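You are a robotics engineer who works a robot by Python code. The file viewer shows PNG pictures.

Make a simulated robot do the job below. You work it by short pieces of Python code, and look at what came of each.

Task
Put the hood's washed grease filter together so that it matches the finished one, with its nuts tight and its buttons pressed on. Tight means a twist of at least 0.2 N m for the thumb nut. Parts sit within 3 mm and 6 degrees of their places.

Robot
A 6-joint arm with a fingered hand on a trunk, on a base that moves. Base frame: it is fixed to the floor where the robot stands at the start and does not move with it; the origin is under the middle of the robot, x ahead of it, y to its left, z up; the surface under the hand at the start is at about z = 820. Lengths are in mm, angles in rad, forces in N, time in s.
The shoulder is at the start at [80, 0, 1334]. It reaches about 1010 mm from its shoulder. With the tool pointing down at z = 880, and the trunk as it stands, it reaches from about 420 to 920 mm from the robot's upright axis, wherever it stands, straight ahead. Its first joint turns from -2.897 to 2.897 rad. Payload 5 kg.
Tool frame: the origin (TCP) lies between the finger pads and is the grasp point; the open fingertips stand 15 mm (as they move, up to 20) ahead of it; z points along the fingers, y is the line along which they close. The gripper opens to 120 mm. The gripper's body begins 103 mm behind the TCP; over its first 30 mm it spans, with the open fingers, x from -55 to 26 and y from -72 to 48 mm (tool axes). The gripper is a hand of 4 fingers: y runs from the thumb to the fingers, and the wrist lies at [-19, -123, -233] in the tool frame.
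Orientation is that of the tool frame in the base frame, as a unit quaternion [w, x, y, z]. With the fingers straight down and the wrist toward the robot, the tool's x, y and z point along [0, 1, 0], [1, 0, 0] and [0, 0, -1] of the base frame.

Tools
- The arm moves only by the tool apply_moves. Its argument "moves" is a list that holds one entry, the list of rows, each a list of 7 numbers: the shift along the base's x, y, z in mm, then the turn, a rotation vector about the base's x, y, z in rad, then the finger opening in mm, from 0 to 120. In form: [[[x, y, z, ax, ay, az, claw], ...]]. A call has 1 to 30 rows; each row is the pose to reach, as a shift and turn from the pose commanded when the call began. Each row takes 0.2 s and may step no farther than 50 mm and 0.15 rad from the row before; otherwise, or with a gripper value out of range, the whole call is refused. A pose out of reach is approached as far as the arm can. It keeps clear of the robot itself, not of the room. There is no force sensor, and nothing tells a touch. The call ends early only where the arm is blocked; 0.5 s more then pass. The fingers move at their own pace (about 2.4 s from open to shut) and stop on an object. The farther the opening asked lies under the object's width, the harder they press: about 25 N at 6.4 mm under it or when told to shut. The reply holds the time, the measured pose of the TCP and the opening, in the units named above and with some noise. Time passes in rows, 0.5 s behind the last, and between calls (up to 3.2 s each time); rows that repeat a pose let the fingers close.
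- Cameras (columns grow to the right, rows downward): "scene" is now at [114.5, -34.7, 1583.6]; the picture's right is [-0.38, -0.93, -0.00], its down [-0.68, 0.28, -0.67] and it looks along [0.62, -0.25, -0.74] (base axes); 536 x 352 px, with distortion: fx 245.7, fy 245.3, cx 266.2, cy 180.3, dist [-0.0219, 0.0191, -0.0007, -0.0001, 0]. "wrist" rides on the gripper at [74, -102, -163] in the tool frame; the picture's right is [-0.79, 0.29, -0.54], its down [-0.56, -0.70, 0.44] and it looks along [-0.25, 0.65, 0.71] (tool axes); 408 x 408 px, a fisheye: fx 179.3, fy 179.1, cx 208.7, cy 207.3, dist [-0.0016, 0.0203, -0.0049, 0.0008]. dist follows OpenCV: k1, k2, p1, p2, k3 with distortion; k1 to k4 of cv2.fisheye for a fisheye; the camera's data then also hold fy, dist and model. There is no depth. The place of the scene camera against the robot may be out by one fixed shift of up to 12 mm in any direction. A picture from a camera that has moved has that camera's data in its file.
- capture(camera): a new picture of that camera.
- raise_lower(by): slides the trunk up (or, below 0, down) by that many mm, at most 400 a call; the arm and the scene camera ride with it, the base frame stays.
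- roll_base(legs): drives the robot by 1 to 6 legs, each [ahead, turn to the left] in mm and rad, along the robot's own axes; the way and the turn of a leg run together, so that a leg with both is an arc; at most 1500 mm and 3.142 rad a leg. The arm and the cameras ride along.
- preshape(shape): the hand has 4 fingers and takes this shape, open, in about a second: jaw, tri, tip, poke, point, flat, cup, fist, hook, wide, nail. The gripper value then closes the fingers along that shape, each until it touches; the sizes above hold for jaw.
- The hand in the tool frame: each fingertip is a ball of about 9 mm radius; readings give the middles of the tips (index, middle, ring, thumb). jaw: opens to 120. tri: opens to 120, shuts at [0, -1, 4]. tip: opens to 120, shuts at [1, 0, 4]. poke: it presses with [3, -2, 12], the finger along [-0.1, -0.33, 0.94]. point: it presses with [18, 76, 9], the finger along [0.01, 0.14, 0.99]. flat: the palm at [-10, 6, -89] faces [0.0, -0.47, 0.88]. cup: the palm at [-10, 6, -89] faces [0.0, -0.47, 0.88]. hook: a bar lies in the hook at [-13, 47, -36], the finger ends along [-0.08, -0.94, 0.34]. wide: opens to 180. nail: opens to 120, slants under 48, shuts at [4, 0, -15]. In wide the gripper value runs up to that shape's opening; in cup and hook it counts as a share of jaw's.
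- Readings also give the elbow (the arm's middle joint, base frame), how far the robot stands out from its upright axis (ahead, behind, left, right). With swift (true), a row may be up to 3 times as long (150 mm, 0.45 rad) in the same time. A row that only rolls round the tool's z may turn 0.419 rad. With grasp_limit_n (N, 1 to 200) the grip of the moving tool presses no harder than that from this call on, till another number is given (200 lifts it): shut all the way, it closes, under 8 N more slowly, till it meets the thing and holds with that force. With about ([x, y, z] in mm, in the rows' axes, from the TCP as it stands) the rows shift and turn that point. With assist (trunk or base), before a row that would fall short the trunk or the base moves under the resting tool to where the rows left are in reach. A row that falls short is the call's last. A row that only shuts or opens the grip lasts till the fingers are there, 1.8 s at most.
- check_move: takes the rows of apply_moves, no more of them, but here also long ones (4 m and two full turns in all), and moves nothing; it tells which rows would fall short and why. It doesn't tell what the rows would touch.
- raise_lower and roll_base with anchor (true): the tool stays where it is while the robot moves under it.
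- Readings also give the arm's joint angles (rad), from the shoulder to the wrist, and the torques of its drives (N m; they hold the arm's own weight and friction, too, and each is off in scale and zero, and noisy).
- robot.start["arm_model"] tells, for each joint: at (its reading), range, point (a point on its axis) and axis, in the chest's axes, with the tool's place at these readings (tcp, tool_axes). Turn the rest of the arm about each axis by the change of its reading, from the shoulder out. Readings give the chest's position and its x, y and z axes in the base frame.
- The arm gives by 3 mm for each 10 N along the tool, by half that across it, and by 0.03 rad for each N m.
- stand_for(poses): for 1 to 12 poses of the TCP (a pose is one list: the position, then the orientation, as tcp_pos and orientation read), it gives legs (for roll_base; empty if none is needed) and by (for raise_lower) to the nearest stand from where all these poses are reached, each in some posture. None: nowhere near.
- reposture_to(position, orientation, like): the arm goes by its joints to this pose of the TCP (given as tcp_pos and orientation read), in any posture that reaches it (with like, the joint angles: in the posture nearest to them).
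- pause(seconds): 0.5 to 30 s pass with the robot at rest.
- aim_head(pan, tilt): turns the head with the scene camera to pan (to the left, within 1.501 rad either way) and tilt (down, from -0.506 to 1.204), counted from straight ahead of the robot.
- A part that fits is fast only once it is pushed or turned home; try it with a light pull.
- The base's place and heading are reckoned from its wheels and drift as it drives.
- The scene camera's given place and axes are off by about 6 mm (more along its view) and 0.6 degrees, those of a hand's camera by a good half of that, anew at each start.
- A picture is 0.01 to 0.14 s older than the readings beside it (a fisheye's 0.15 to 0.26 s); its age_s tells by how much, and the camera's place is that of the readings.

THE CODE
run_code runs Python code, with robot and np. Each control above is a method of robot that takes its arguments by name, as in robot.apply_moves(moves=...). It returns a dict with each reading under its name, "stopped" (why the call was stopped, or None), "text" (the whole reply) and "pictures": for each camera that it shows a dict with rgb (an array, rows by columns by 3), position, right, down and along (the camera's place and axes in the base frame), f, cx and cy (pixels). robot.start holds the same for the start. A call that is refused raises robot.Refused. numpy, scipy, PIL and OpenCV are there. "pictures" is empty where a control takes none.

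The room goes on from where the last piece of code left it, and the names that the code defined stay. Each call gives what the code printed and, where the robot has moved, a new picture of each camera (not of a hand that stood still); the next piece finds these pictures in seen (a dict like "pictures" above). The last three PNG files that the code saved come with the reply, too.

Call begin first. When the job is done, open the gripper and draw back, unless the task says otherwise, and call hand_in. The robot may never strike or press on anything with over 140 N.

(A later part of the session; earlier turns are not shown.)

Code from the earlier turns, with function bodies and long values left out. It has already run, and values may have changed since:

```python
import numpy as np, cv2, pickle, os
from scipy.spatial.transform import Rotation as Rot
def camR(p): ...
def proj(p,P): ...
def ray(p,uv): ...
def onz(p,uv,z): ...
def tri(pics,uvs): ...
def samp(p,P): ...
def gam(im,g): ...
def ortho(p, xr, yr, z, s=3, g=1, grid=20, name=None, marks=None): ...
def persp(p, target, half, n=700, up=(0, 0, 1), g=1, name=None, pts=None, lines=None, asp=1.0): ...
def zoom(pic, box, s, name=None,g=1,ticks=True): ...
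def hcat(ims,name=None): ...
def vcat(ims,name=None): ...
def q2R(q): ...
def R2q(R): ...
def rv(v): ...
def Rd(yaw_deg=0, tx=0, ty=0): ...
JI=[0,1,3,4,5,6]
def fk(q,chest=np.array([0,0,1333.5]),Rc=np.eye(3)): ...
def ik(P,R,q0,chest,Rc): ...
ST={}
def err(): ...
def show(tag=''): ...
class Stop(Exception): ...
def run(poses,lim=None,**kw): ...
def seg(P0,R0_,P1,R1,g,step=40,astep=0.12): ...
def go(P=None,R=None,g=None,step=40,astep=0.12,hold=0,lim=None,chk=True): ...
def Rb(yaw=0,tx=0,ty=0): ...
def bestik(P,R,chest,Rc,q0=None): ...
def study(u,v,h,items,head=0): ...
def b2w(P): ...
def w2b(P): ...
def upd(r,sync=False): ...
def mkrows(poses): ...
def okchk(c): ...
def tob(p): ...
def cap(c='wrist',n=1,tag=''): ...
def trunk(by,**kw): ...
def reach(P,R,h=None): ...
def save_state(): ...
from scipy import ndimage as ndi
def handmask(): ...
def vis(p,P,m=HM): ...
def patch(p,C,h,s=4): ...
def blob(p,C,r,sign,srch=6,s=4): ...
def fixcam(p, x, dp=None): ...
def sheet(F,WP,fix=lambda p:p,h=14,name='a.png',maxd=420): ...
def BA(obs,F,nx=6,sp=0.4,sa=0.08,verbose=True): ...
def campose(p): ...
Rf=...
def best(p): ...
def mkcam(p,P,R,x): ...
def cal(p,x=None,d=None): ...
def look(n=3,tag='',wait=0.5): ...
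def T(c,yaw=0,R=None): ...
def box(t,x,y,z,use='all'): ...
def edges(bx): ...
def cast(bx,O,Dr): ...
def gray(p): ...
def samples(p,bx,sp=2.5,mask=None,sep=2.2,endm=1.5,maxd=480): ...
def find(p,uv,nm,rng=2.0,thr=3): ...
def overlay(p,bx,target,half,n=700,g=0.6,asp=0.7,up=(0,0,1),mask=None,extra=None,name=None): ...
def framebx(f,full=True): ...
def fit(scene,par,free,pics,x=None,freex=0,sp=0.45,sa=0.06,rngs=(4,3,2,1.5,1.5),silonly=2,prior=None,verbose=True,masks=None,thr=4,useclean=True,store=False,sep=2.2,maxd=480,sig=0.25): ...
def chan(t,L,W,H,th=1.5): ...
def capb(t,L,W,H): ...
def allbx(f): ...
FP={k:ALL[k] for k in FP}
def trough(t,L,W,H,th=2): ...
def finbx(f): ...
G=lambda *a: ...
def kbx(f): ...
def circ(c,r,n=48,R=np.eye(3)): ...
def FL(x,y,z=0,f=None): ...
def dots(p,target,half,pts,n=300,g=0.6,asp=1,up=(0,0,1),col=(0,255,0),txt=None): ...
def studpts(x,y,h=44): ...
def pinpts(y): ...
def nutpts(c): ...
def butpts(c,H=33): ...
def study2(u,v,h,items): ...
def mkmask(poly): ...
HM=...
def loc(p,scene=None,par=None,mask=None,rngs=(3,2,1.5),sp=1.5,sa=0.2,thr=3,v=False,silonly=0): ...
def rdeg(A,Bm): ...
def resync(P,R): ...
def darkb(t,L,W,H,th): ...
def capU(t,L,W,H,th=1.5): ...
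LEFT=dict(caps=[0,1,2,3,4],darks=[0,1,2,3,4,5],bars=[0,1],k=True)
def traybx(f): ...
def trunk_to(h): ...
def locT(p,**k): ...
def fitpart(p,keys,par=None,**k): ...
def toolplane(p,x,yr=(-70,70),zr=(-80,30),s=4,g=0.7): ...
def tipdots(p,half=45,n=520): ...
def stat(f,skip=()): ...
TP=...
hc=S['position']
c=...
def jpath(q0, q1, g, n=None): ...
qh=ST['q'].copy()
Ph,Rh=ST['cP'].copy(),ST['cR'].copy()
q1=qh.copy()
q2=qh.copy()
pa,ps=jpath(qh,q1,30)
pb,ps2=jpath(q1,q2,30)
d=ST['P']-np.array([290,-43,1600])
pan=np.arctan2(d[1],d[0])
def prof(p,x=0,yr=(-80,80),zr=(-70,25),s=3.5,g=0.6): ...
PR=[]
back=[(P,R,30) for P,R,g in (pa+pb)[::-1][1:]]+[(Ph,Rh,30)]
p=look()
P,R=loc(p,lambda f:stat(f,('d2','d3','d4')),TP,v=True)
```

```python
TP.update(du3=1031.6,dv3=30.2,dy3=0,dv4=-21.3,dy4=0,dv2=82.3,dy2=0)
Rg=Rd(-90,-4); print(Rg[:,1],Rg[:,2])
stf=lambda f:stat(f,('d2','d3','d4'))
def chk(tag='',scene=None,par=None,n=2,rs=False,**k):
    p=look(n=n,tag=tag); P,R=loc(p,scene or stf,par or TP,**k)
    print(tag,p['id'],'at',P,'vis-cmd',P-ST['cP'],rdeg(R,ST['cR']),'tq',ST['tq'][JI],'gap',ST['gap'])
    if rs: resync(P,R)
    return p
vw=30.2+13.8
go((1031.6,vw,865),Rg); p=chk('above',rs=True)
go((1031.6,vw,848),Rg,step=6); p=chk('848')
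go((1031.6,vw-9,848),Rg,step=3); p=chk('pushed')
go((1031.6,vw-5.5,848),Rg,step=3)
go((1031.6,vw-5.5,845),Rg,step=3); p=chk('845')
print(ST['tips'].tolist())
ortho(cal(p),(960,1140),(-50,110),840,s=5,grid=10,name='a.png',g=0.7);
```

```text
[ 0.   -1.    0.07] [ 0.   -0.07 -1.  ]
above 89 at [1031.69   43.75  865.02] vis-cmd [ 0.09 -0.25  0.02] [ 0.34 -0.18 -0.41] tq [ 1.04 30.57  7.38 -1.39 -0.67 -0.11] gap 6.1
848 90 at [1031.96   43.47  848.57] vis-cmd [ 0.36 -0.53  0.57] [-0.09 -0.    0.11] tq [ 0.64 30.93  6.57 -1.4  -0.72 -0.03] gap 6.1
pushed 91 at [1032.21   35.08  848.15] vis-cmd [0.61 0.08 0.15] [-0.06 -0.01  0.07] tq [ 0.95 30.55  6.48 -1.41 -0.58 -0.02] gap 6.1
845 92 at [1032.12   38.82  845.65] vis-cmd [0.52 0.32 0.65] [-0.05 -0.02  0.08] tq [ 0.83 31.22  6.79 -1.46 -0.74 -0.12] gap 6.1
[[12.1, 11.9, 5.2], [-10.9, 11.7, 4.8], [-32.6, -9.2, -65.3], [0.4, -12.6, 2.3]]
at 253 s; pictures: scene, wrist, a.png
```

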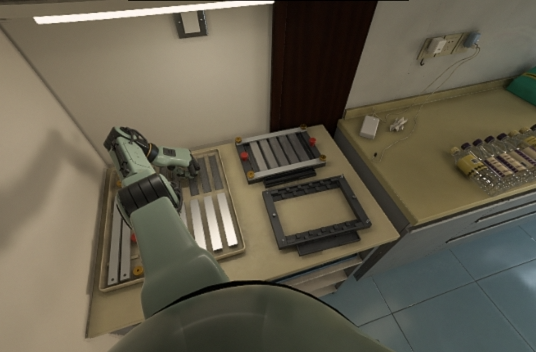

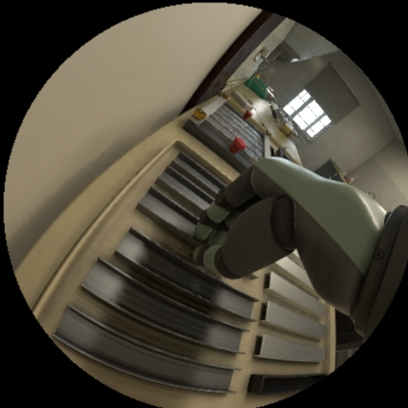

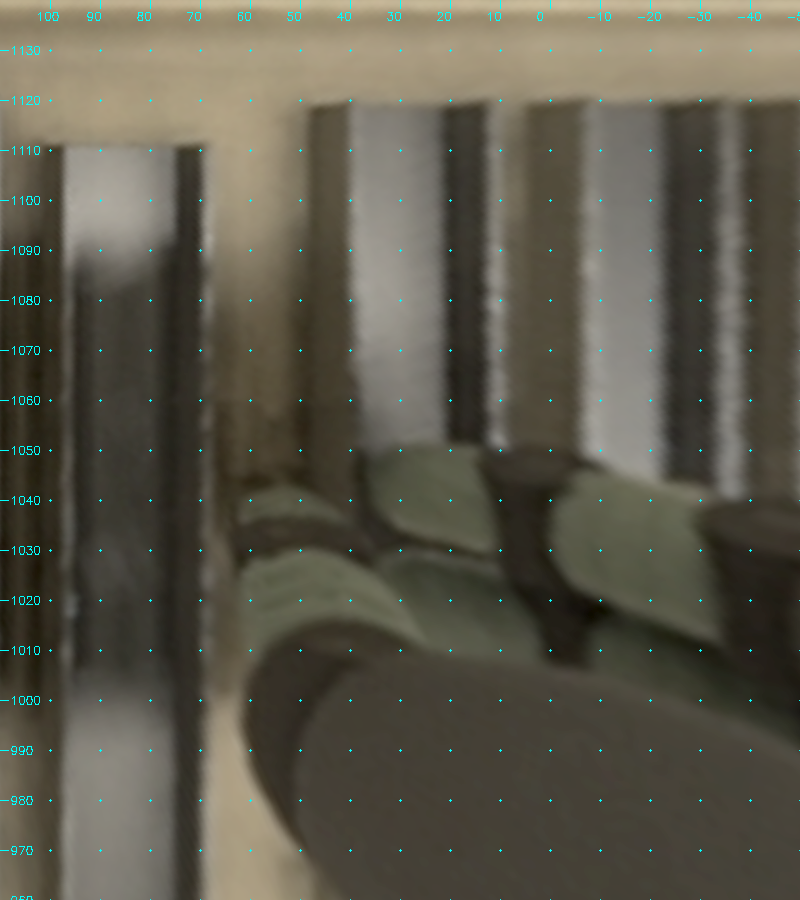

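```python
resync(cal(p)['P'],cal(p)['R'])
go((1031.6,41,845.6),Rg,step=3)
for z in (844.3,843.3,842.3,841.3):
    go((1031.6,40.6,z),Rg,step=3); p=chk(str(z))
    if cal(p)['P'][2]-z>0.7: break
print(ST['tips'].tolist())
```

```text
844.3 93 at [1031.34   40.82  844.25] vis-cmd [-0.26  0.22 -0.05] [-0.04 -0.04  0.07] tq [ 1.07 31.58  7.19 -1.32 -0.73 -0.08] gap 6.1
843.3 94 at [1031.41   40.92  843.02] vis-cmd [-0.19  0.32 -0.28] [-0.07  0.    0.07] tq [ 0.7  31.52  7.07 -1.39 -0.79 -0.14] gap 6.1
842.3 95 at [1031.75   41.01  842.45] vis-cmd [0.15 0.41 0.15] [-0.02 -0.06  0.06] tq [ 0.37 30.55  6.89 -1.29 -0.62  0.01] gap 6.3
841.3 96 at [1031.89   41.25  842.8 ] vis-cmd [0.29 0.65 1.5 ] [ 0.09 -0.11  0.08] tq [ 1.3  27.98  5.26 -1.1  -0.5  -0.07] gap 4.3
[[12.1, 11.9, 5.2], [-10.9, 11.7, 4.8], [-32.6, -9.2, -65.3], [-0.1, -12.7, 4.5]]
at 257 s; pictures: scene, wrist
```

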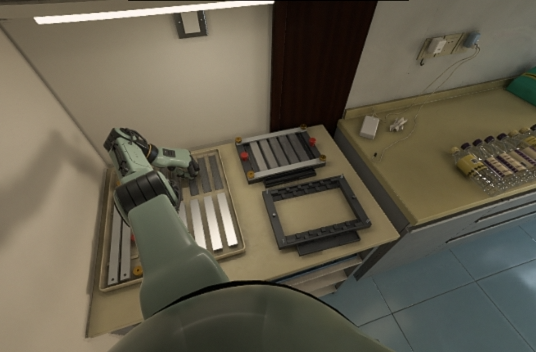

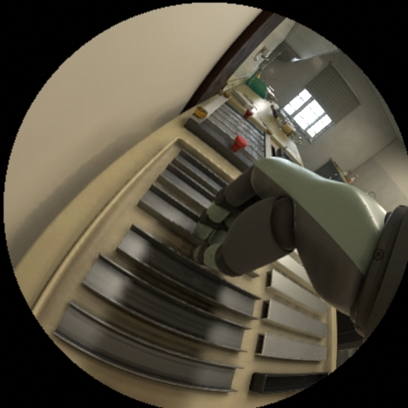

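```python
go((1031.6,40.0,842.3),Rg,step=3)
go(g=0,lim=12,hold=3); pc=chk('closed'); print(ST['tips'].tolist())
go((1031.6,40.0,852),Rg,step=3); pl=chk('lift'); print(ST['tips'].tolist())
go((1031.6,40.0,880),Rg,step=8); pl2=chk('lift2'); print(ST['tips'].tolist())
hcat([zoom(q,(110,160,260,310),3,g=0.6,ticks=False) for q in (pc,pl,pl2)],'a.png');
```

```text
closed 97 at [1031.82   40.18  842.1 ] vis-cmd [ 0.22  0.18 -0.2 ] [-0.09 -0.06  0.04] tq [ 0.56 30.02  6.05 -1.19 -0.85 -0.18] gap 0.0
[[11.1, 7.2, 4.4], [-12.6, 8.1, 4.6], [-32.6, -4.8, -77.4], [0.0, -9.2, 2.9]]
lift 98 at [1031.56   39.65  850.59] vis-cmd [-0.04 -0.35 -1.41] [-0.09  0.02  0.11] tq [ 1.02 31.27  6.83 -1.48 -0.76 -0.05] gap 0.0
[[11.1, 7.2, 4.4], [-12.6, 8.1, 4.6], [-34.4, -5.0, -77.6], [0.0, -9.2, 2.9]]
lift2 99 at [1031.45   39.93  878.7 ] vis-cmd [-0.15 -0.07 -1.3 ] [-0.17  0.03  0.13] tq [ 0.55 31.94  7.29 -1.46 -0.52 -0.01] gap 0.0
[[11.1, 7.2, 4.4], [-12.6, 8.1, 4.6], [-34.4, -5.0, -77.6], [0.0, -9.2, 2.9]]
at 263 s; pictures: scene, wrist, a.png
```

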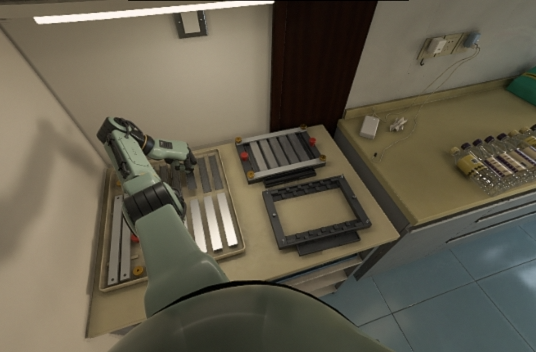

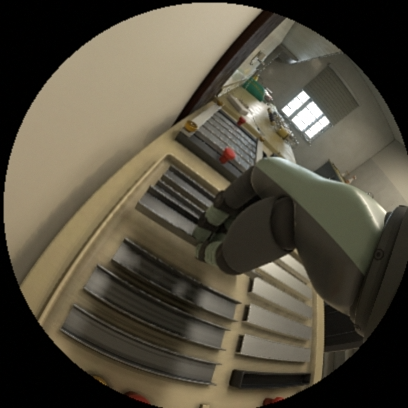

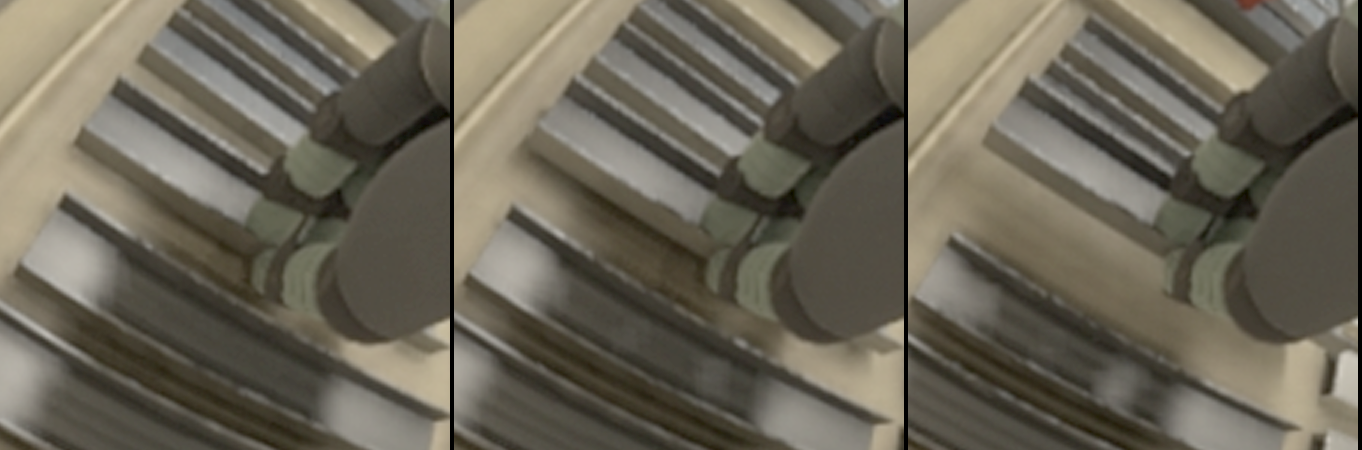

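```python
go((1031.6,40.0,925),Rg,step=20)
go((930,-110,930),Rg,step=30)
trunk_to(1420)
Rf=Rd(-93,-4)
go(FL(0,-20,80),Rf,step=30); 
go(FL(0,-20,55),Rf,step=15); ph=chk('held',framebx,FP,n=4,rs=True)
def held_t(c,h):
    # pose of the held part from the tool pose c and the in-hand values h (part x along tool x, z up = -tool z)
    Rl=rv(np.radians([h['rx'],h['ry'],h['rz']]))@np.diag([1.,-1,-1])
    return (c['P']+c['R']@np.array([h['x'],h['y'],h['z']]),c['R']@Rl)
HP=dict(x=0,y=13.3,z=15.7,rx=4,ry=0,rz=0,L=180,W=30,H=13.5,t=2.5)
c=cal(ph)
def hb(h): return chan(held_t(c,h),h['L'],h['W'],h['H'],h['t'])
tgt=c['P']+c['R']@[50,13,8]
hcat([overlay(c,hb(HP),tgt,60,n=750,up=c['R']@[0,0,-1],g=0.7,asp=0.7),persp(c,tgt,60,n=750,up=c['R']@[0,0,-1],g=0.7,asp=0.7)],'a.png');
```

```text
would fall short: row 4, 5, 6, 7 (row 4: joint 5 at its end (1 is at the shoulder); short by 18.0 mm and 0.0 rad; the last pose is in reach with the trunk moved by 50.0 mm; with assist the robot looks for a place from which the rows are in reach)
fingertips at the last pose, as now bent (base frame): [[895.0, -313.0, 925.0], [873.0, -309.0, 926.0], [855.0, -287.0, 1006.0], [888.0, -295.0, 926.0]]
Traceback (most recent call last):
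  File "code57", line 3, in <module>
    go((930,-110,930),Rg,step=30)
    ~~^^^^^^^^^^^^^^^^^^^^^^^^^^^
Stop: check
at 264 s; pictures: scene, wrist
```

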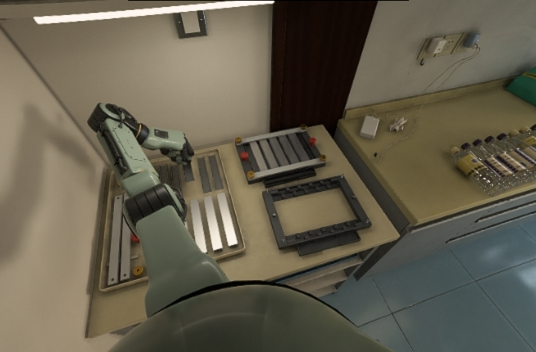

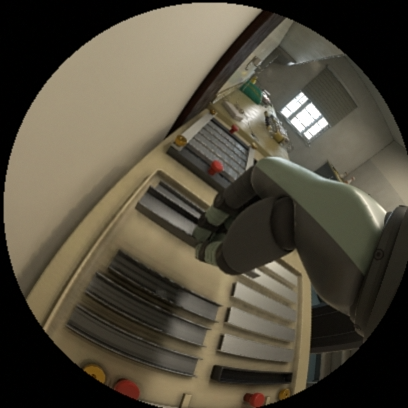

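```python
Rf=Rd(-93,-4)
print(reach((1000,-30,925),Rg),reach((1000,-30,925),Rg,1430),reach((850,-200,925),Rg,1430),reach(FL(0,-20,80),Rf,1430),sep='\n')
go((1000,-30,925),Rg,step=30)
trunk_to(1430)
go(FL(0,-20,90),Rf,step=30); 
go(FL(0,-20,55),Rf,step=15); ph=chk('held',framebx,FP,n=4,rs=True)
def held_t(c,h):
    # pose of the held part from the tool pose c and the in-hand values h (part x along tool x, z up = -tool z)
    Rl=rv(np.radians([h['rx'],h['ry'],h['rz']]))@np.diag([1.,-1,-1])
    return (c['P']+c['R']@np.array([h['x'],h['y'],h['z']]),c['R']@Rl)
HP=dict(x=0,y=13.3,z=15.7,rx=4,ry=0,rz=0,L=180,W=30,H=13.5,t=2.5)
c=cal(ph)
def hb(h): return chan(held_t(c,h),h['L'],h['W'],h['H'],h['t'])
tgt=c['P']+c['R']@[50,13,8]
hcat([overlay(c,hb(HP),tgt,60,n=750,up=c['R']@[0,0,-1],g=0.7,asp=0.7),persp(c,tgt,60,n=750,up=c['R']@[0,0,-1],g=0.7,asp=0.7)],'a.png');
```

```text
e 0.0 q [-0.25  0.79  1.13 -0.77 -1.98  1.51] el [ 657.   31. 1071.] wr [ 981.  109. 1149.]
e 0.0 q [-0.25  0.75  0.9  -0.71 -1.79  1.7 ] el [ 648.   28. 1160.] wr [ 981.  109. 1149.]
e 0.0 q [ 0.03  0.29  1.69 -0.75 -1.85  1.27] el [ 503.  -49. 1051.] wr [ 831.  -61. 1149.]
e 0.0 q [ 0.46  0.18  1.77 -0.64 -1.6   1.01] el [ 448.  -94. 1036.] wr [ 742. -244. 1126.]
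held 100 at [ 753.99 -384.08  878.03] vis-cmd [ 0.27 -0.52  0.53] [0.04 0.02 0.05] tq [ 1.46 17.41  8.51 -1.3   0.66 -0.03] gap 0.0
at 273 s; pictures: scene, wrist, a.png
```

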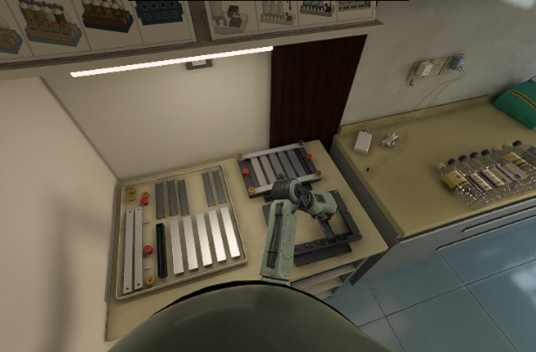

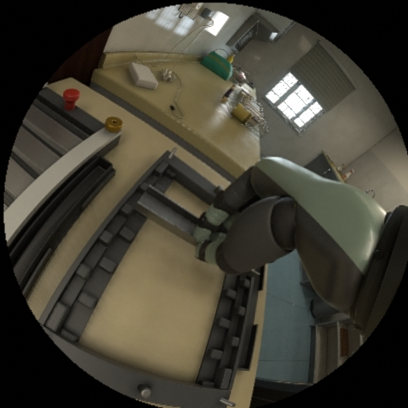

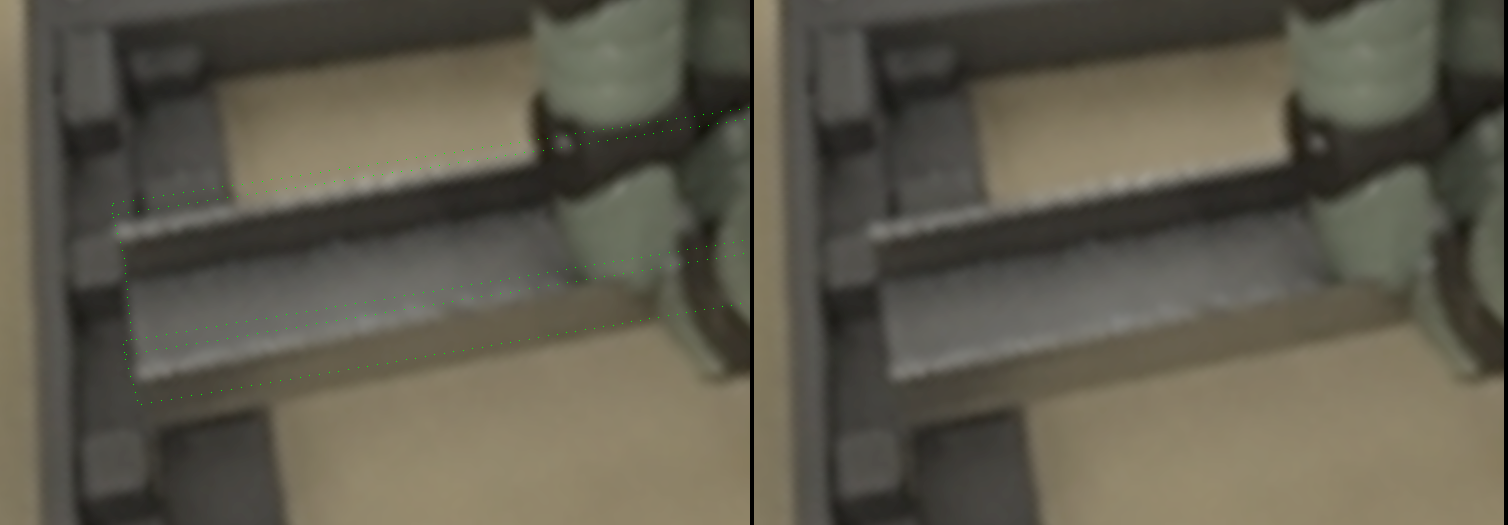

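```python
def fitheld(p,h,model,keys,prior,rngs=(4,3,2,1.5,1.2),thr=3,mask=None,sep=1.0,verbose=True,useclean=True):
    c=cal(p); h0=dict(h)
    pr={k:(h0[k],prior.get(k,3)) for k in keys}
    q=dict(p); q['bP'],q['bR']=c['P'],c['R']; q.pop('d',None)
    return fit(lambda h:model(held_t(c,h),h),h,keys,[q],rngs=rngs,silonly=0,thr=thr,sep=sep,sp=1e-3,sa=1e-4,prior=pr,masks=[HM if mask is None else mask],verbose=verbose,useclean=useclean)[0]
mch=lambda t,h:chan(t,h['L'],h['W'],h['H'],h['t'])
def showheld(p,h,model,ctr=(50,13,8),half=60,n=750,asp=0.55,g=0.7,more=[]):
    c=cal(p); return overlay(c,model(held_t(c,h),h)+more,c['P']+c['R']@np.array(ctr,float),half,n=n,up=c['R']@[0,0,-1],g=g,asp=asp)
go(FL(0,-20,85),Rf,step=20); go((770,-125,905),Rf,step=30); go((770,-125,885),Rf,step=20); pb_=look(n=5)
def from_world(c,C,Rw):
    # in-hand values from a world pose of the part (its x along tool x)
    l=c['R'].T@(np.array(C)-c['P']); a=np.degrees(Rot.from_matrix(c['R'].T@Rw@np.diag([1.,-1,-1])).as_rotvec())
    return dict(x=l[0],y=l[1],z=l[2],rx=a[0],ry=a[1],rz=a[2])
H0=dict(HP); H0.update(from_world(cal(pc),(1031.6,27.5,826.5),rv([0,0,np.radians(1.2)]))); print(H0)
H1=fitheld(pc,H0,mch,['x','y','z','rx','ry','rz'],dict(z=0.3,ry=0.1,rx=1))
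H2=fitheld(pb_,H1,mch,['x','y','z','rx','ry','rz'],dict(z=0.3,ry=0.2,rx=2))
H3=fitheld(pb_,H2,mch,['x','y','z','rx','ry','rz','H','t'],dict(z=0.3,ry=0.2,rx=2,H=0.5,t=1))
vcat([hcat([showheld(pc,H1,mch),showheld(pb_,H2,mch)]),hcat([showheld(pb_,H3,mch,ctr=(80,13,8),half=25),persp(cal(pb_),cal(pb_)['P']+cal(pb_)['R']@[80,13,8],25,n=750,up=cal(pb_)['R']@[0,0,-1],g=0.7,asp=0.55)])],'a.png');
```

```text
{'x': np.float64(-0.24294053904856108), 'y': np.float64(11.531735562602998), 'z': np.float64(16.468842555438997), 'rx': np.float64(4.091376655329136), 'ry': np.float64(-0.01525935031126033), 'rz': np.float64(-1.1581973765562605), 'L': 180, 'W': 30, 'H': 13.5, 't': 2.5}
x=-1.25(0.26) y=12.31(0.39) z=16.50(0.29) rx=4.34(0.54) ry=-0.01(0.10) rz=-1.66(0.29)
97 86 0.14 [ 0.  0.  0. -0.  0. -0.]
D rms [0. 0. 0. 0. 0. 0.] med 0.13724401354773894
x=-1.07(0.22) y=12.33(0.31) z=16.65(0.29) rx=6.37(0.50) ry=-0.10(0.19) rz=-1.62(0.28)
101 122 0.15 [-0.  0.  0. -0. -0.  0.]
D rms [0. 0. 0. 0. 0. 0.] med 0.14949441429291388
x=-1.08(0.22) y=12.44(0.31) z=16.68(0.30) rx=6.04(0.56) ry=-0.13(0.20) rz=-1.44(0.26) H=13.10(0.18) t=3.14(0.19)
101 127 0.11 [ 0.  0.  0.  0. -0.  0.]
D rms [0. 0. 0. 0. 0. 0.] med 0.11316525964536574
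at 277 s; pictures: scene, wrist, a.png
```

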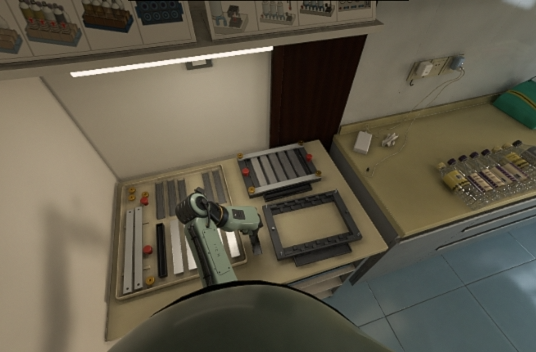

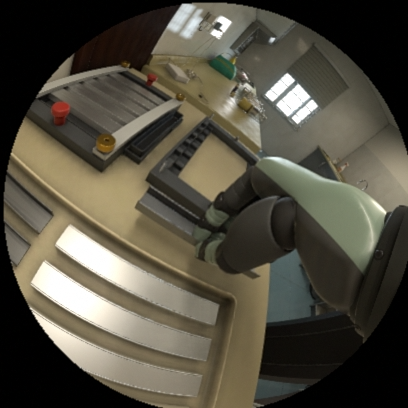

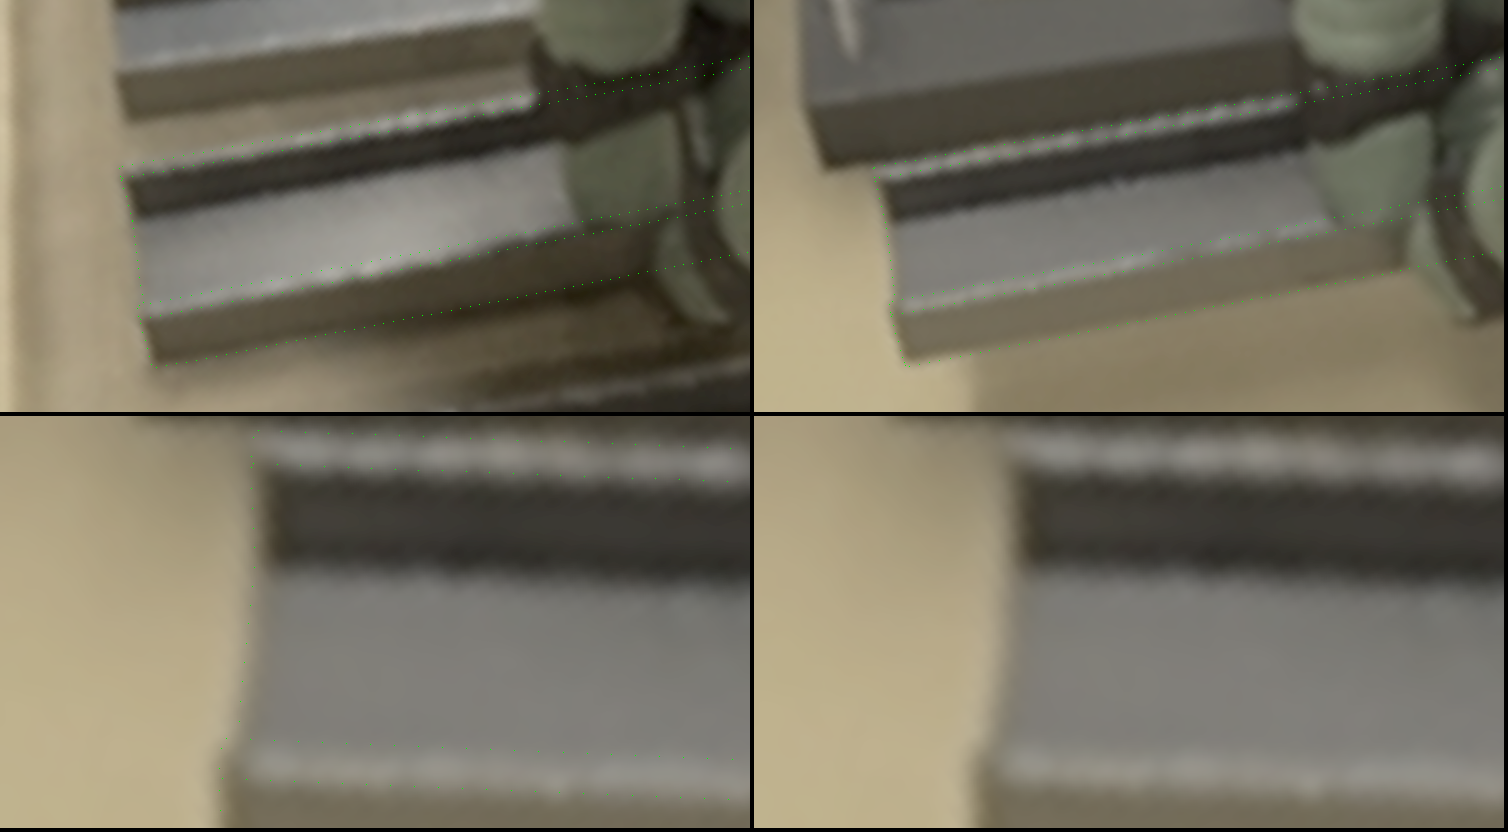

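```python
def chan(t,L,W,H,th=2.5): return [box(t,(-L/2,L/2),(-W/2+th,W/2-th),(0,th)),box(t,(-L/2,L/2),(-W/2,-W/2+th),(0,H)),box(t,(-L/2,L/2),(W/2,W/2-th),(0,H))]
a=zoom(pb_,(170,170,310,300),6,g=0.6)
b=showheld(pb_,H3,mch,ctr=(-80,5,10),half=35,n=600,asp=1)
hcat([a,b],'a.png');
```

```text
at 277 s; pictures: a.png
```

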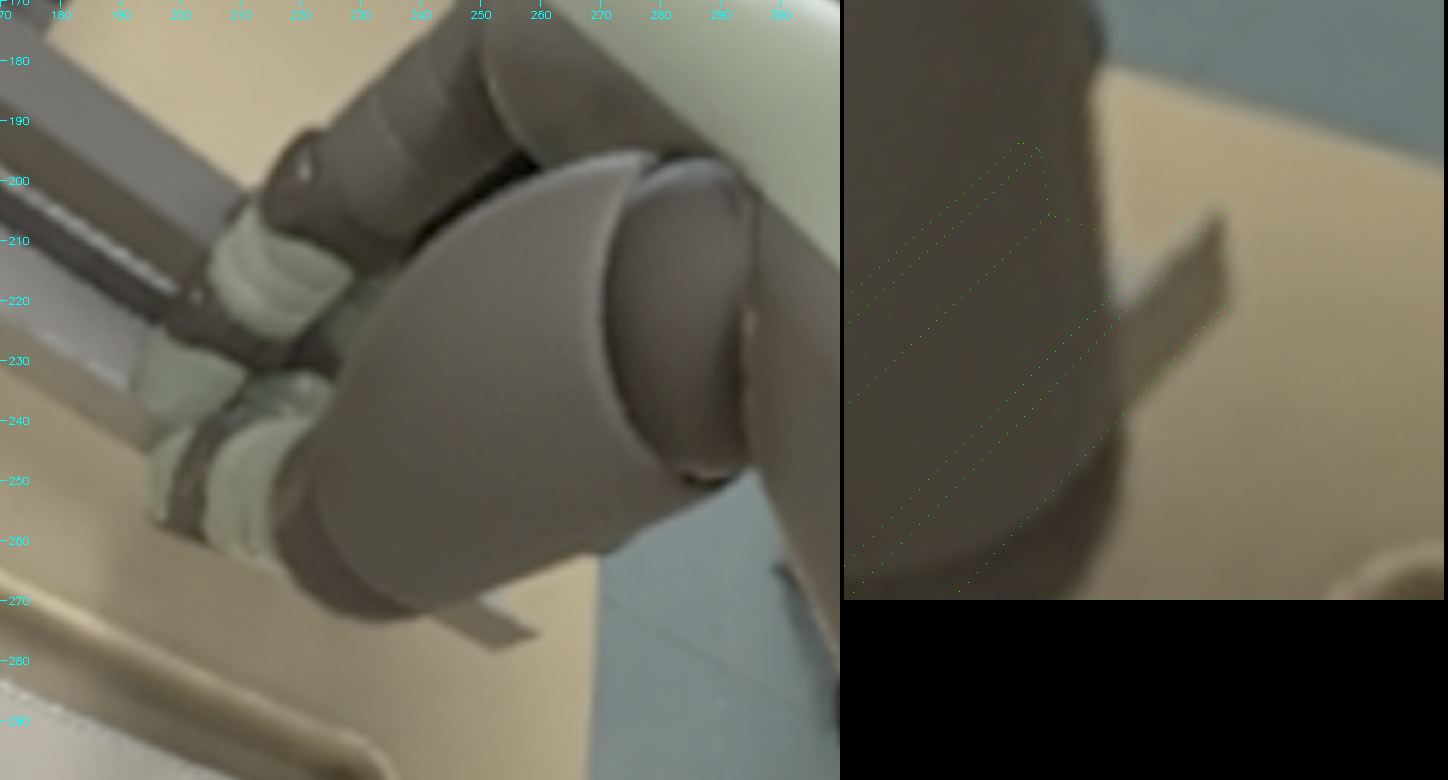

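```python
HMC=mkmask([(270,152),(245,168),(220,188),(208,200),(200,213),(190,228),(190,238),(192,258),(215,268),(224,274),(238,276),(246,271.5),(272,264),(294,252),(325,310),(365,340),(408,300),(408,200),(380,203),(345,178)].__class__([(int(a),int(b)) for a,b in [(270,152),(245,168),(220,188),(208,200),(200,213),(190,228),(190,238),(192,258),(215,268),(224,274),(238,276),(246,272),(272,264),(294,252),(325,310),(365,340),(408,300),(408,200),(380,203),(345,178)]]))
H4=fitheld(pb_,H3,mch,['x','y','z','rx','ry','rz','H','t'],dict(z=0.3,ry=0.3,rx=2,H=0.5,t=1),mask=HMC,rngs=(2,1.5,1.2))
lib9=r'''
PLACED=dict(d=[],c=[],b=[],k=[])
def occ(bs): return [b[:4]+(None,) for b in bs]
def FT(x,y,z,yaw=0,f=None):
    f=FP if f is None else f
    return (FL(x,y,z,f),rv([0,0,np.radians(f['yaw']+yaw)]))
def placedbx(f):
    o=[]
    for k in PLACED['d']: o+=chan(FT(0,110-44*k,2,0,f),180,30,13.3,2.7)
    for k in PLACED['c']: o+=capb(FT(0,88-44*k,10.5,0,f),206,30,13.6)
    for s in PLACED['b']: o+=capb(FT(s*98,0,24.2,90,f),316,24,8)
    for s in PLACED['k']: o+=capb(FT(-127.4,0,2,90,f),198,24,20)
    return o
def fb(f): return framebx(f)+occ(placedbx(f))
def tool_for(t,h):
    Rl=rv(np.radians([h['rx'],h['ry'],h['rz']]))@np.diag([1.,-1,-1])
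    R=t[1]@Rl.T
    return t[0]-R@np.array([h['x'],h['y'],h['z']]),R
def rel(t,t0):
    return (t[0]-t0[0])@t0[1],np.degrees(Rot.from_matrix(t0[1].T@t[1]).as_rotvec())
def locF(p,h=None,model=None,mask=None,**k):
    p.pop('d',None)
    ex=occ(model(held_t(cal(p),h),h)) if h is not None else []
    return loc(p,lambda f:fb(f)+ex,FP,mask=mask,**k)
def servo(t,h,model,n=3,tol=0.2,atol=0.1,step=10,mask=None,v=True):
    P1,R1=tool_for(t,h)
    for i in range(n):
        go(P1,R1,step=step); p=look(n=2); P,R=locF(p,h,model,mask)
        e,a=rel(held_t(cal(p),h),t)
        if v: print('servo',p['id'],e,a)
        resync(P,R)
        if np.abs(e[:2]).max()<tol and abs(e[2])<3*tol and abs(a[2])<atol: break
    return p
'''
open('lib9.py','w').write(lib9); exec(lib9)
H=H4
t=FT(0,-110,2)
go((770,-125,910),Rf); P1,R1=tool_for(FT(0,-110,70),H); go(P1,R1,step=30)
p=servo(FT(0,-110,30),H,mch,n=1,mask=HMC)
p=servo(FT(0,-110,15),H,mch,mask=HMC)
H5=fitheld(p,H,mch,['x','y','z','rx','ry','rz'],dict(z=0.1,ry=0.1,rx=1),mask=HMC,rngs=(1.5,1.2))
hcat([showheld(p,H,mch,ctr=(70,13,15),half=45,more=fb(FP),g=0.55,asp=0.7),showheld(p,H,mch,ctr=(-80,5,15),half=45,more=fb(FP),g=0.55,asp=0.7)],'a.png');
```

```text
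x=-1.04(0.22) y=12.14(0.23) z=16.74(0.29) rx=6.92(0.47) ry=-0.13(0.28) rz=-1.55(0.22) H=13.41(0.20) t=3.01(0.19)
101 143 0.17 [-0.  0.  0. -0.  0. -0.]
D rms [0. 0. 0. 0. 0. 0.] med 0.1680466270742993
servo 102 [ 0.53 -0.68  0.14] [-0.03 -0.12  0.26]
servo 103 [ 0.65 -0.32  0.34] [-0.02 -0.15 -0.23]
servo 104 [-0.17  0.72 -0.49] [-0.02 -0.13 -0.25]
servo 105 [-0.37 -0.33  0.15] [0.11 0.36 0.28]
x=-1.67(0.32) y=11.80(0.16) z=16.74(0.10) rx=6.43(0.37) ry=-0.13(0.10) rz=-1.64(0.12)
105 130 0.14 [ 0. -0. -0.  0. -0.  0.]
D rms [0. 0. 0. 0. 0. 0.] med 0.14194509201244737
at 285 s; pictures: scene, wrist, a.png
```

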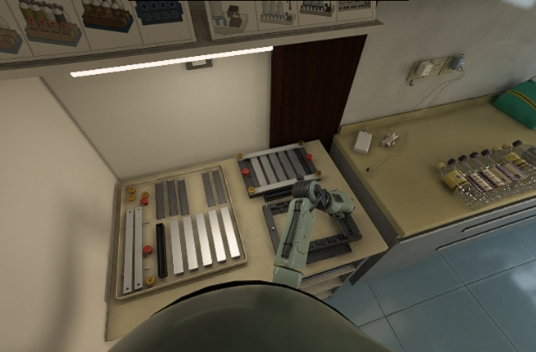

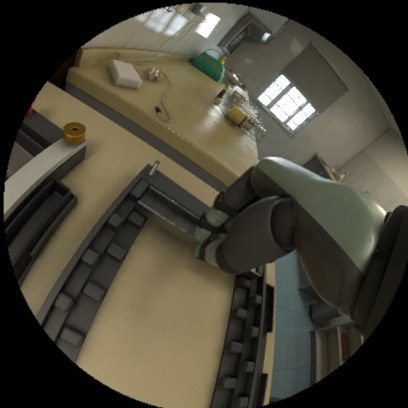

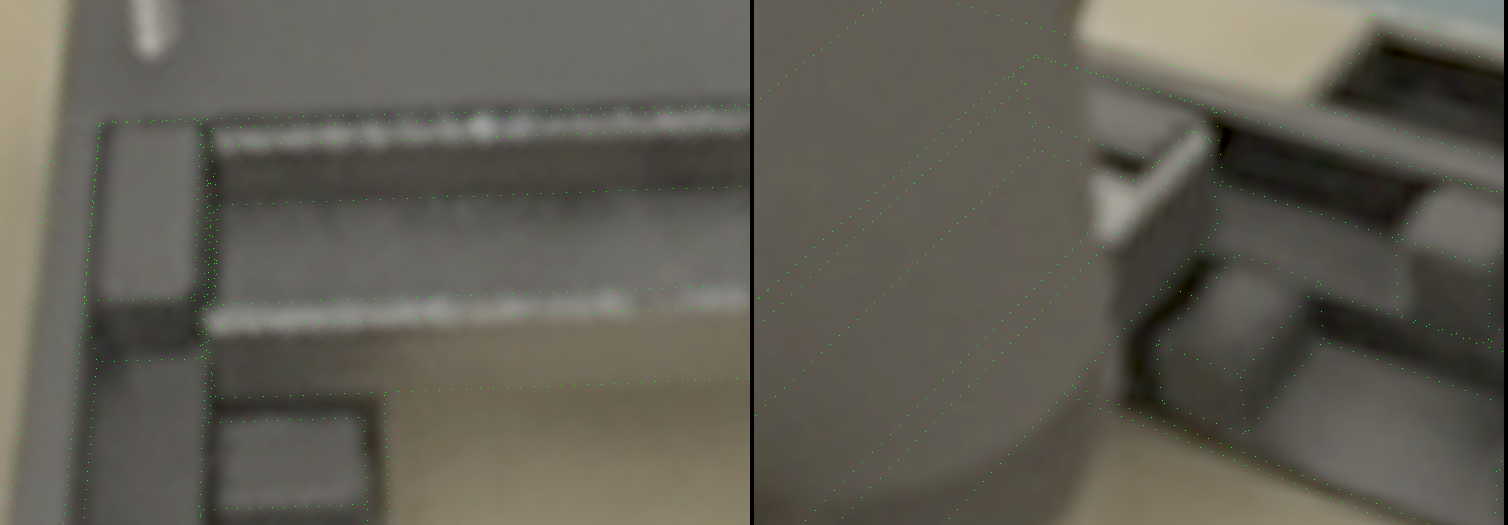

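```python
def down(t,h,model,step=3,mask=None,keys=('y','z','rx','ry','rz')):
    P1,R1=tool_for(t,h); go(P1,R1,step=step); p=look(n=2); P,R=locF(p,h,model,mask)
    e,a=rel(held_t(cal(p),h),t); print('down',p['id'],e,a,ST['tq'][JI],ST['gap']); return p
p1=down(FT(0,-110,8),H,mch,mask=HMC); fitheld(p1,H5,mch,['x','y','z','rx','ry','rz'],dict(z=0.1,ry=0.1,rx=1),mask=HMC,rngs=(2,1.5,1.2))
p2=down(FT(0,-110,3),H,mch,mask=HMC); fitheld(p2,H5,mch,['x','y','z','rx','ry','rz'],dict(z=0.1,ry=0.1,rx=1),mask=HMC,rngs=(2,1.5,1.2))
hcat([showheld(p2,H,mch,ctr=(70,13,15),half=45,more=fb(FP),g=0.55,asp=0.7),showheld(p2,H,mch,ctr=(-80,5,15),half=45,more=fb(FP),g=0.55,asp=0.7)],'a.png');
```

```text
down 106 [-0.24  0.31 -0.34] [ 0.02 -0.13 -0.21] [ 0.37 19.26  9.2  -1.4   0.69 -0.02] 0.0
x=-0.33(0.30) y=12.38(0.18) z=16.73(0.10) rx=5.43(0.42) ry=-0.12(0.10) rz=-1.73(0.13)
106 120 0.24 [-0. -0. -0.  0.  0. -0.]
D rms [0. 0. 0. 0. 0. 0.] med 0.23962478775082435
down 107 [0.04 0.05 0.37] [ 0.01 -0.13 -0.22] [ 0.79 17.42  8.3  -1.09  0.47 -0.09] 0.0
x=-0.97(0.34) y=12.42(0.17) z=16.73(0.10) rx=5.23(0.40) ry=-0.12(0.10) rz=-2.12(0.13)
107 140 0.17 [-0. -0. -0.  0.  0. -0.]
D rms [0. 0. 0. 0. 0. 0.] med 0.17055855760467264
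at 288 s; pictures: scene, wrist, a.png
```

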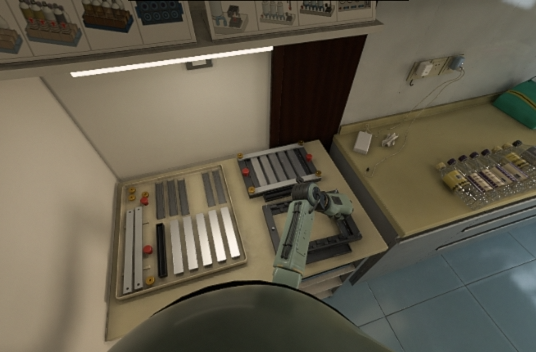

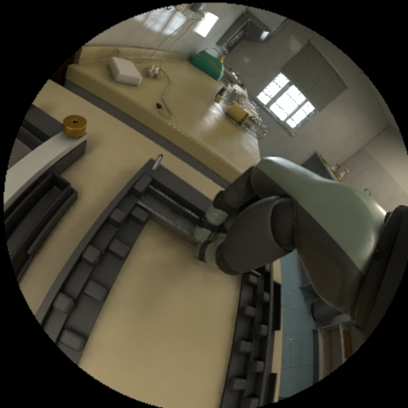

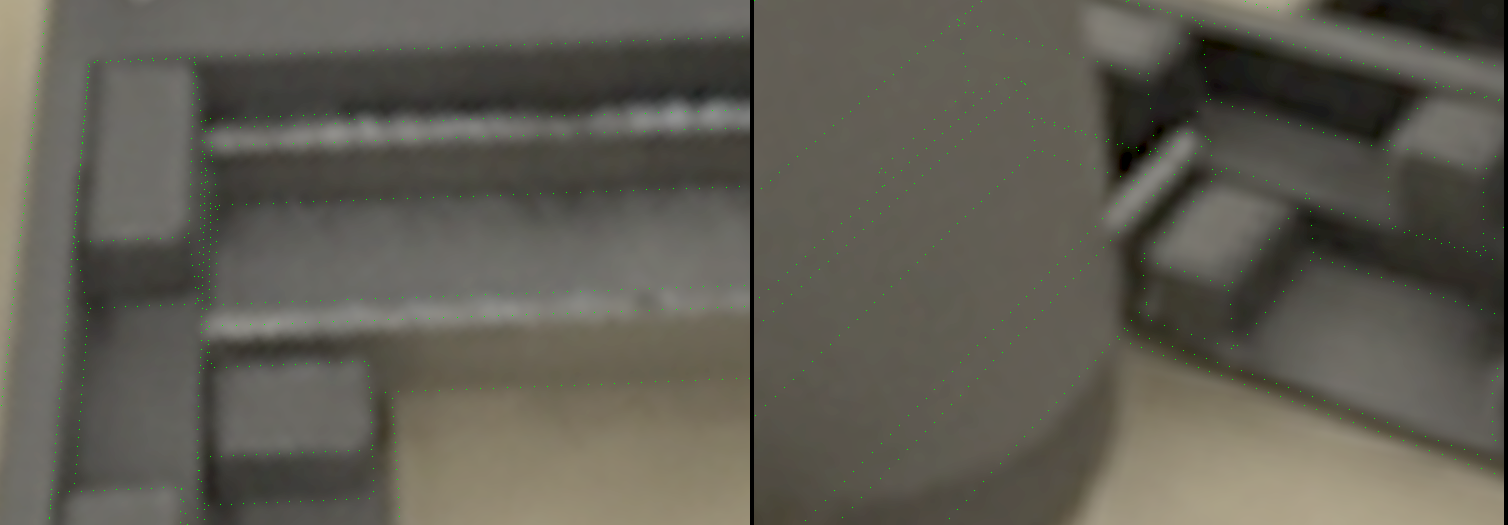

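```python
def release(dy=-1.0,g=5,up=25):
    P=ST['cP']+ST['cR']@np.array([0,dy,0])
    go(P,g=g,hold=2,lim=12); go(P+[0,0,8],step=3); go(P+[0,0,up],step=10)
release(up=60)
def seat(p,kind,k,v=True,mask=None):
    # fit one placed part in the frame
    y0=(110 if kind=='d' else 88)-44*k;z0=2 if kind=='d' else 10.5
    if k in PLACED[kind]: PLACED[kind].remove(k)
    mk=(lambda t:chan(t,180,30,13.3,2.9)) if kind=='d' else (lambda t:capb(t,206,30,13.6))
    def sc(f):
        t=FT(f['px'],y0+f['py'],z0+f['pz'],f['pyaw'],f); return fb(f)+mk((t[0],t[1]@rv(np.radians([f['prx'],f['pry'],0]))))
    f=dict(FP);f.update(px=0,py=0,pz=0,pyaw=0,prx=0,pry=0)
    ps=p if isinstance(p,list) else [p]
    f=fit(sc,f,['px','py','pz','pyaw','prx','pry'],ps,rngs=(2.5,2,1.5,1.2),silonly=0,thr=3,sep=1.0,sp=1.5,sa=0.2,store=True,verbose=False,masks=[HM]*len(ps),prior=dict(px=(0,1),py=(0,1),pz=(0,2),pyaw=(0,.7),prx=(0,3),pry=(0,1)))[0]
    PLACED[kind].append(k)
    print(kind,k,{a:round(float(f[a]),2) for a in ['px','py','pz','pyaw','prx','pry']})
    return sc(f)
go(FL(-20,-110,110),Rd(-60),g=20); p=look(); 
go(FL(0,-130,110),Rd(-93)); p2=look()
bx=seat([p,p2],'d',5); LEFT['darks'].remove(3)
hcat([overlay(cal(q),bx,FL(0,-110,8),110,n=760,up=(0,-1,0),g=0.55,asp=0.5) for q in (p,p2)],'a.png');
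```

```text
d 5 {'px': 0.03, 'py': -0.53, 'pz': 0.74, 'pyaw': 0.35, 'prx': -3.4, 'pry': -0.28}
at 296 s; pictures: scene, wrist, a.png
```

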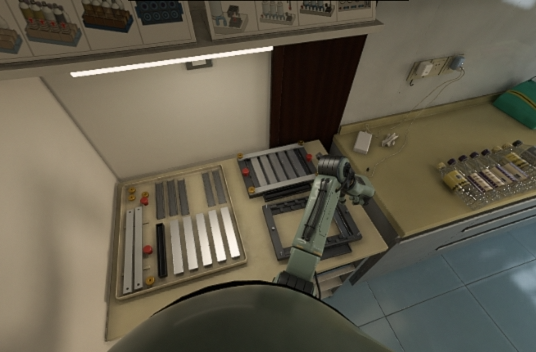

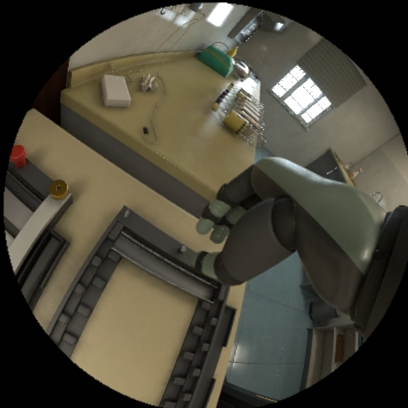

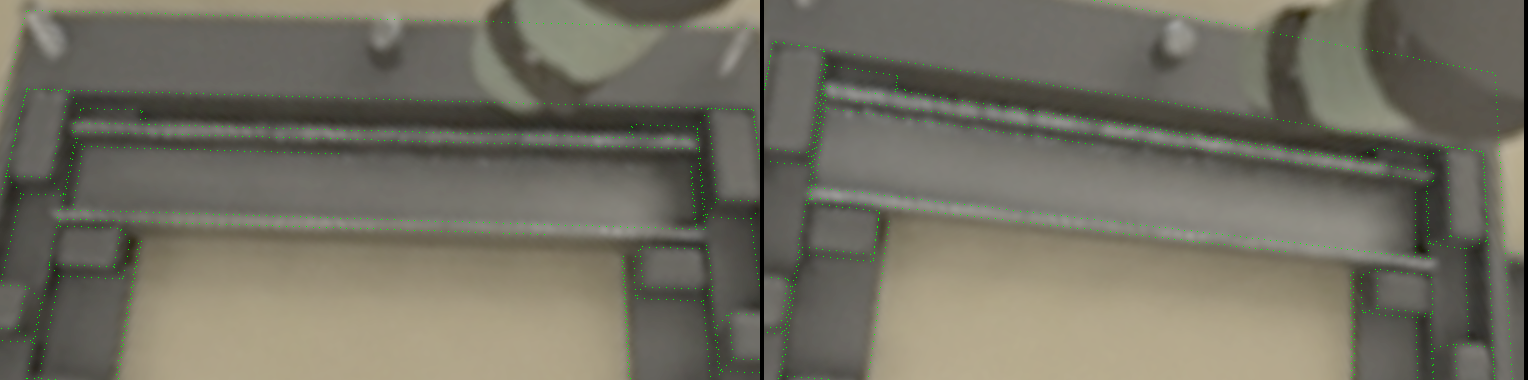

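```python
L=[p,p2]
for P,R in [(FL(40,-170,110),Rd(-10,-15)),(FL(70,-150,110),Rd(25,-15))]:
    print(reach(P,R)); go(P,R); L.append(look())
bx=seat(L,'d',5)
hcat([overlay(cal(q),bx,FL(80,-110,8),35,n=380,g=0.55,asp=0.8) for q in L[2:]]+[persp(cal(q),FL(80,-110,8),35,n=380,g=0.55,asp=0.8) for q in L[2:]],'a.png');
```

```text
e 0.0 q [ 1.07  0.43  1.4   0.71 -1.26 -0.92] el [ 447. -225. 1075.] wr [ 606. -523. 1126.]
e 0.0 q [ 1.05  0.76  0.83  0.91 -1.53 -1.51] el [ 498. -312. 1158.] wr [ 663. -610. 1126.]
d 5 {'px': 0.64, 'py': -1.58, 'pz': -0.82, 'pyaw': 0.31, 'prx': -5.2, 'pry': -0.15}
at 302 s; pictures: scene, wrist, a.png
```

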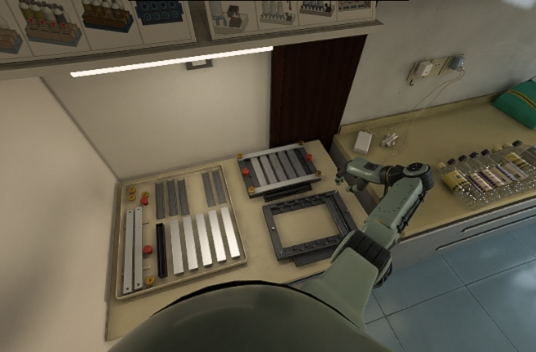

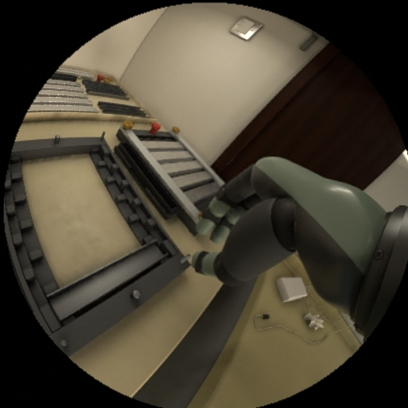

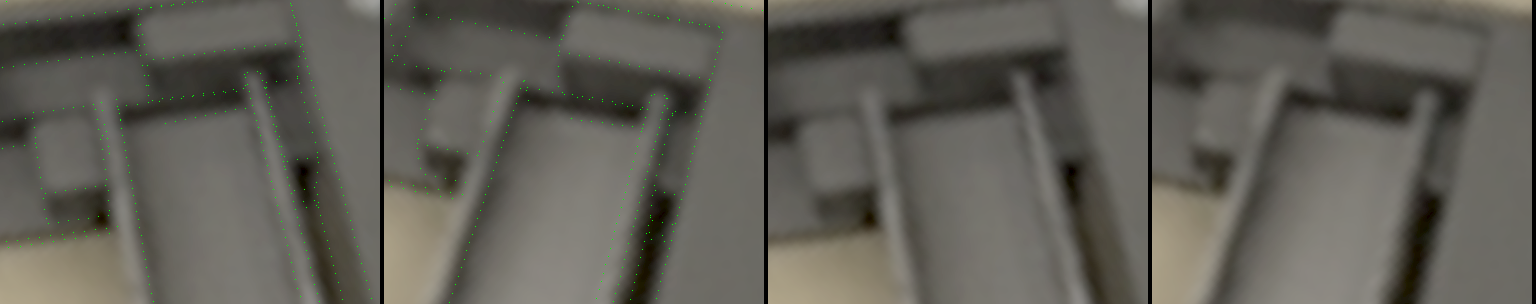

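```python
def ridge(c,t,x0,x1,y,z,w=4):
    # bright line along the local x of pose t, near (y,z); gives its y on the plane z
    ys=np.arange(y-w-3,y+w+3,0.2);xs=np.linspace(x0,x1,25)
    Pw=np.stack(np.broadcast_arrays(xs[:,None],ys[None,:],z),-1)@t[1].T+t[0]
    if vis(c,Pw[:,len(ys)//2],HM).mean()<0.9: return None
    pr=samp(c,Pw).astype(float)[...,2].mean(0)
    d=ndi.gaussian_filter1d(pr,3)-ndi.gaussian_filter1d(pr,9); m=np.abs(ys-y)<=w
    i=np.where(m,d,-99).argmax(); return ys[i],d[i]
def wall3d(ps,t,x0,x1,y,z):
    A=[];b=[]
    for p in ps:
        c=cal(p);r=ridge(c,t,x0,x1,y,z)
        if r is None or r[1]<2: continue
        o=(c['position']-t[0])@t[1];k=(o[1]-r[0])/(o[2]-z);A.append([1,-k]);b.append(r[0])
    if len(A)<2: return None
    s=np.linalg.lstsq(np.array(A),np.array(b),rcond=None)[0]
    return round(s[0],2),round(z+s[1],2),(np.array(A)@s-b).round(1).tolist()
for q in L: locF(q)
for xs in [(30,70),(-70,-30)]:
    for y in (-110+13.6,-110-13.6): print(xs,y,wall3d(L,FT(0,0,0),*xs,y,15.3))
```

```text
(30, 70) -96.4 (np.float64(-95.5), np.float64(16.09), [-0.2, 0.3, 0.1, -0.1])
(30, 70) -123.6 (np.float64(-123.6), np.float64(16.11), [-0.2, 0.3, 0.0, -0.1])
(-70, -30) -96.4 (np.float64(-96.21), np.float64(16.38), [-0.3, 0.3, 0.1, -0.1])
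(-70, -30) -123.6 (np.float64(-124.11), np.float64(17.86), [0.0, 0.0])
at 302 s; pictures: none, as the robot has not moved
```

```python
def hrange(P,R,hs=range(1180,1561,20),m=0.04):
    ok=[]
    for h in hs:
        ch=ST['chest'].copy();ch[2]=h
        q,e=bestik(np.array(P,float),R,ch,ST['Rc'])
        if e<0.5 and q[5]>-2.007+m and q[3]>0.3 and q[3]<2.5 and fk(q,ch,ST['Rc'])[2][3][2]>940: ok.append(h)
    return (ok[0],ok[-1]) if ok else None
for k in range(3):
    y=110-44*k
    print('s',k,[hrange(FL(0,y-12,z),Rd(87,-4)) for z in (18,60)],[hrange(FL(0,y+12,z),Rd(-93,-4)) for z in (18,60)])
for n,P,R in [('d4',(1031,-8),Rd(-90,-4)),('d5',(1031,-52),Rd(-90,-4)),('d2',(1022,68),Rd(90,-4)),('d1',(1032,112),Rd(90,-4)),('d0',(1032,160),Rd(90,-4))]:
    print(n,[hrange((*P,z),R) for z in (842,900)])
```

```text
s 0 [(1460, 1560), (1500, 1560)] [(1340, 1560), (1340, 1560)]
s 1 [(1460, 1520), (1500, 1560)] [(1340, 1560), (1340, 1560)]
s 2 [(1440, 1480), (1480, 1520)] [(1340, 1560), (1340, 1560)]
d4 [(1220, 1360), (1280, 1420)]
d5 [(1220, 1380), (1280, 1440)]
d2 [(1180, 1340), (1180, 1400)]
d1 [(1180, 1320), (1180, 1380)]
d0 [(1180, 1320), (1180, 1380)]
at 302 s; pictures: none, as the robot has not moved
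```

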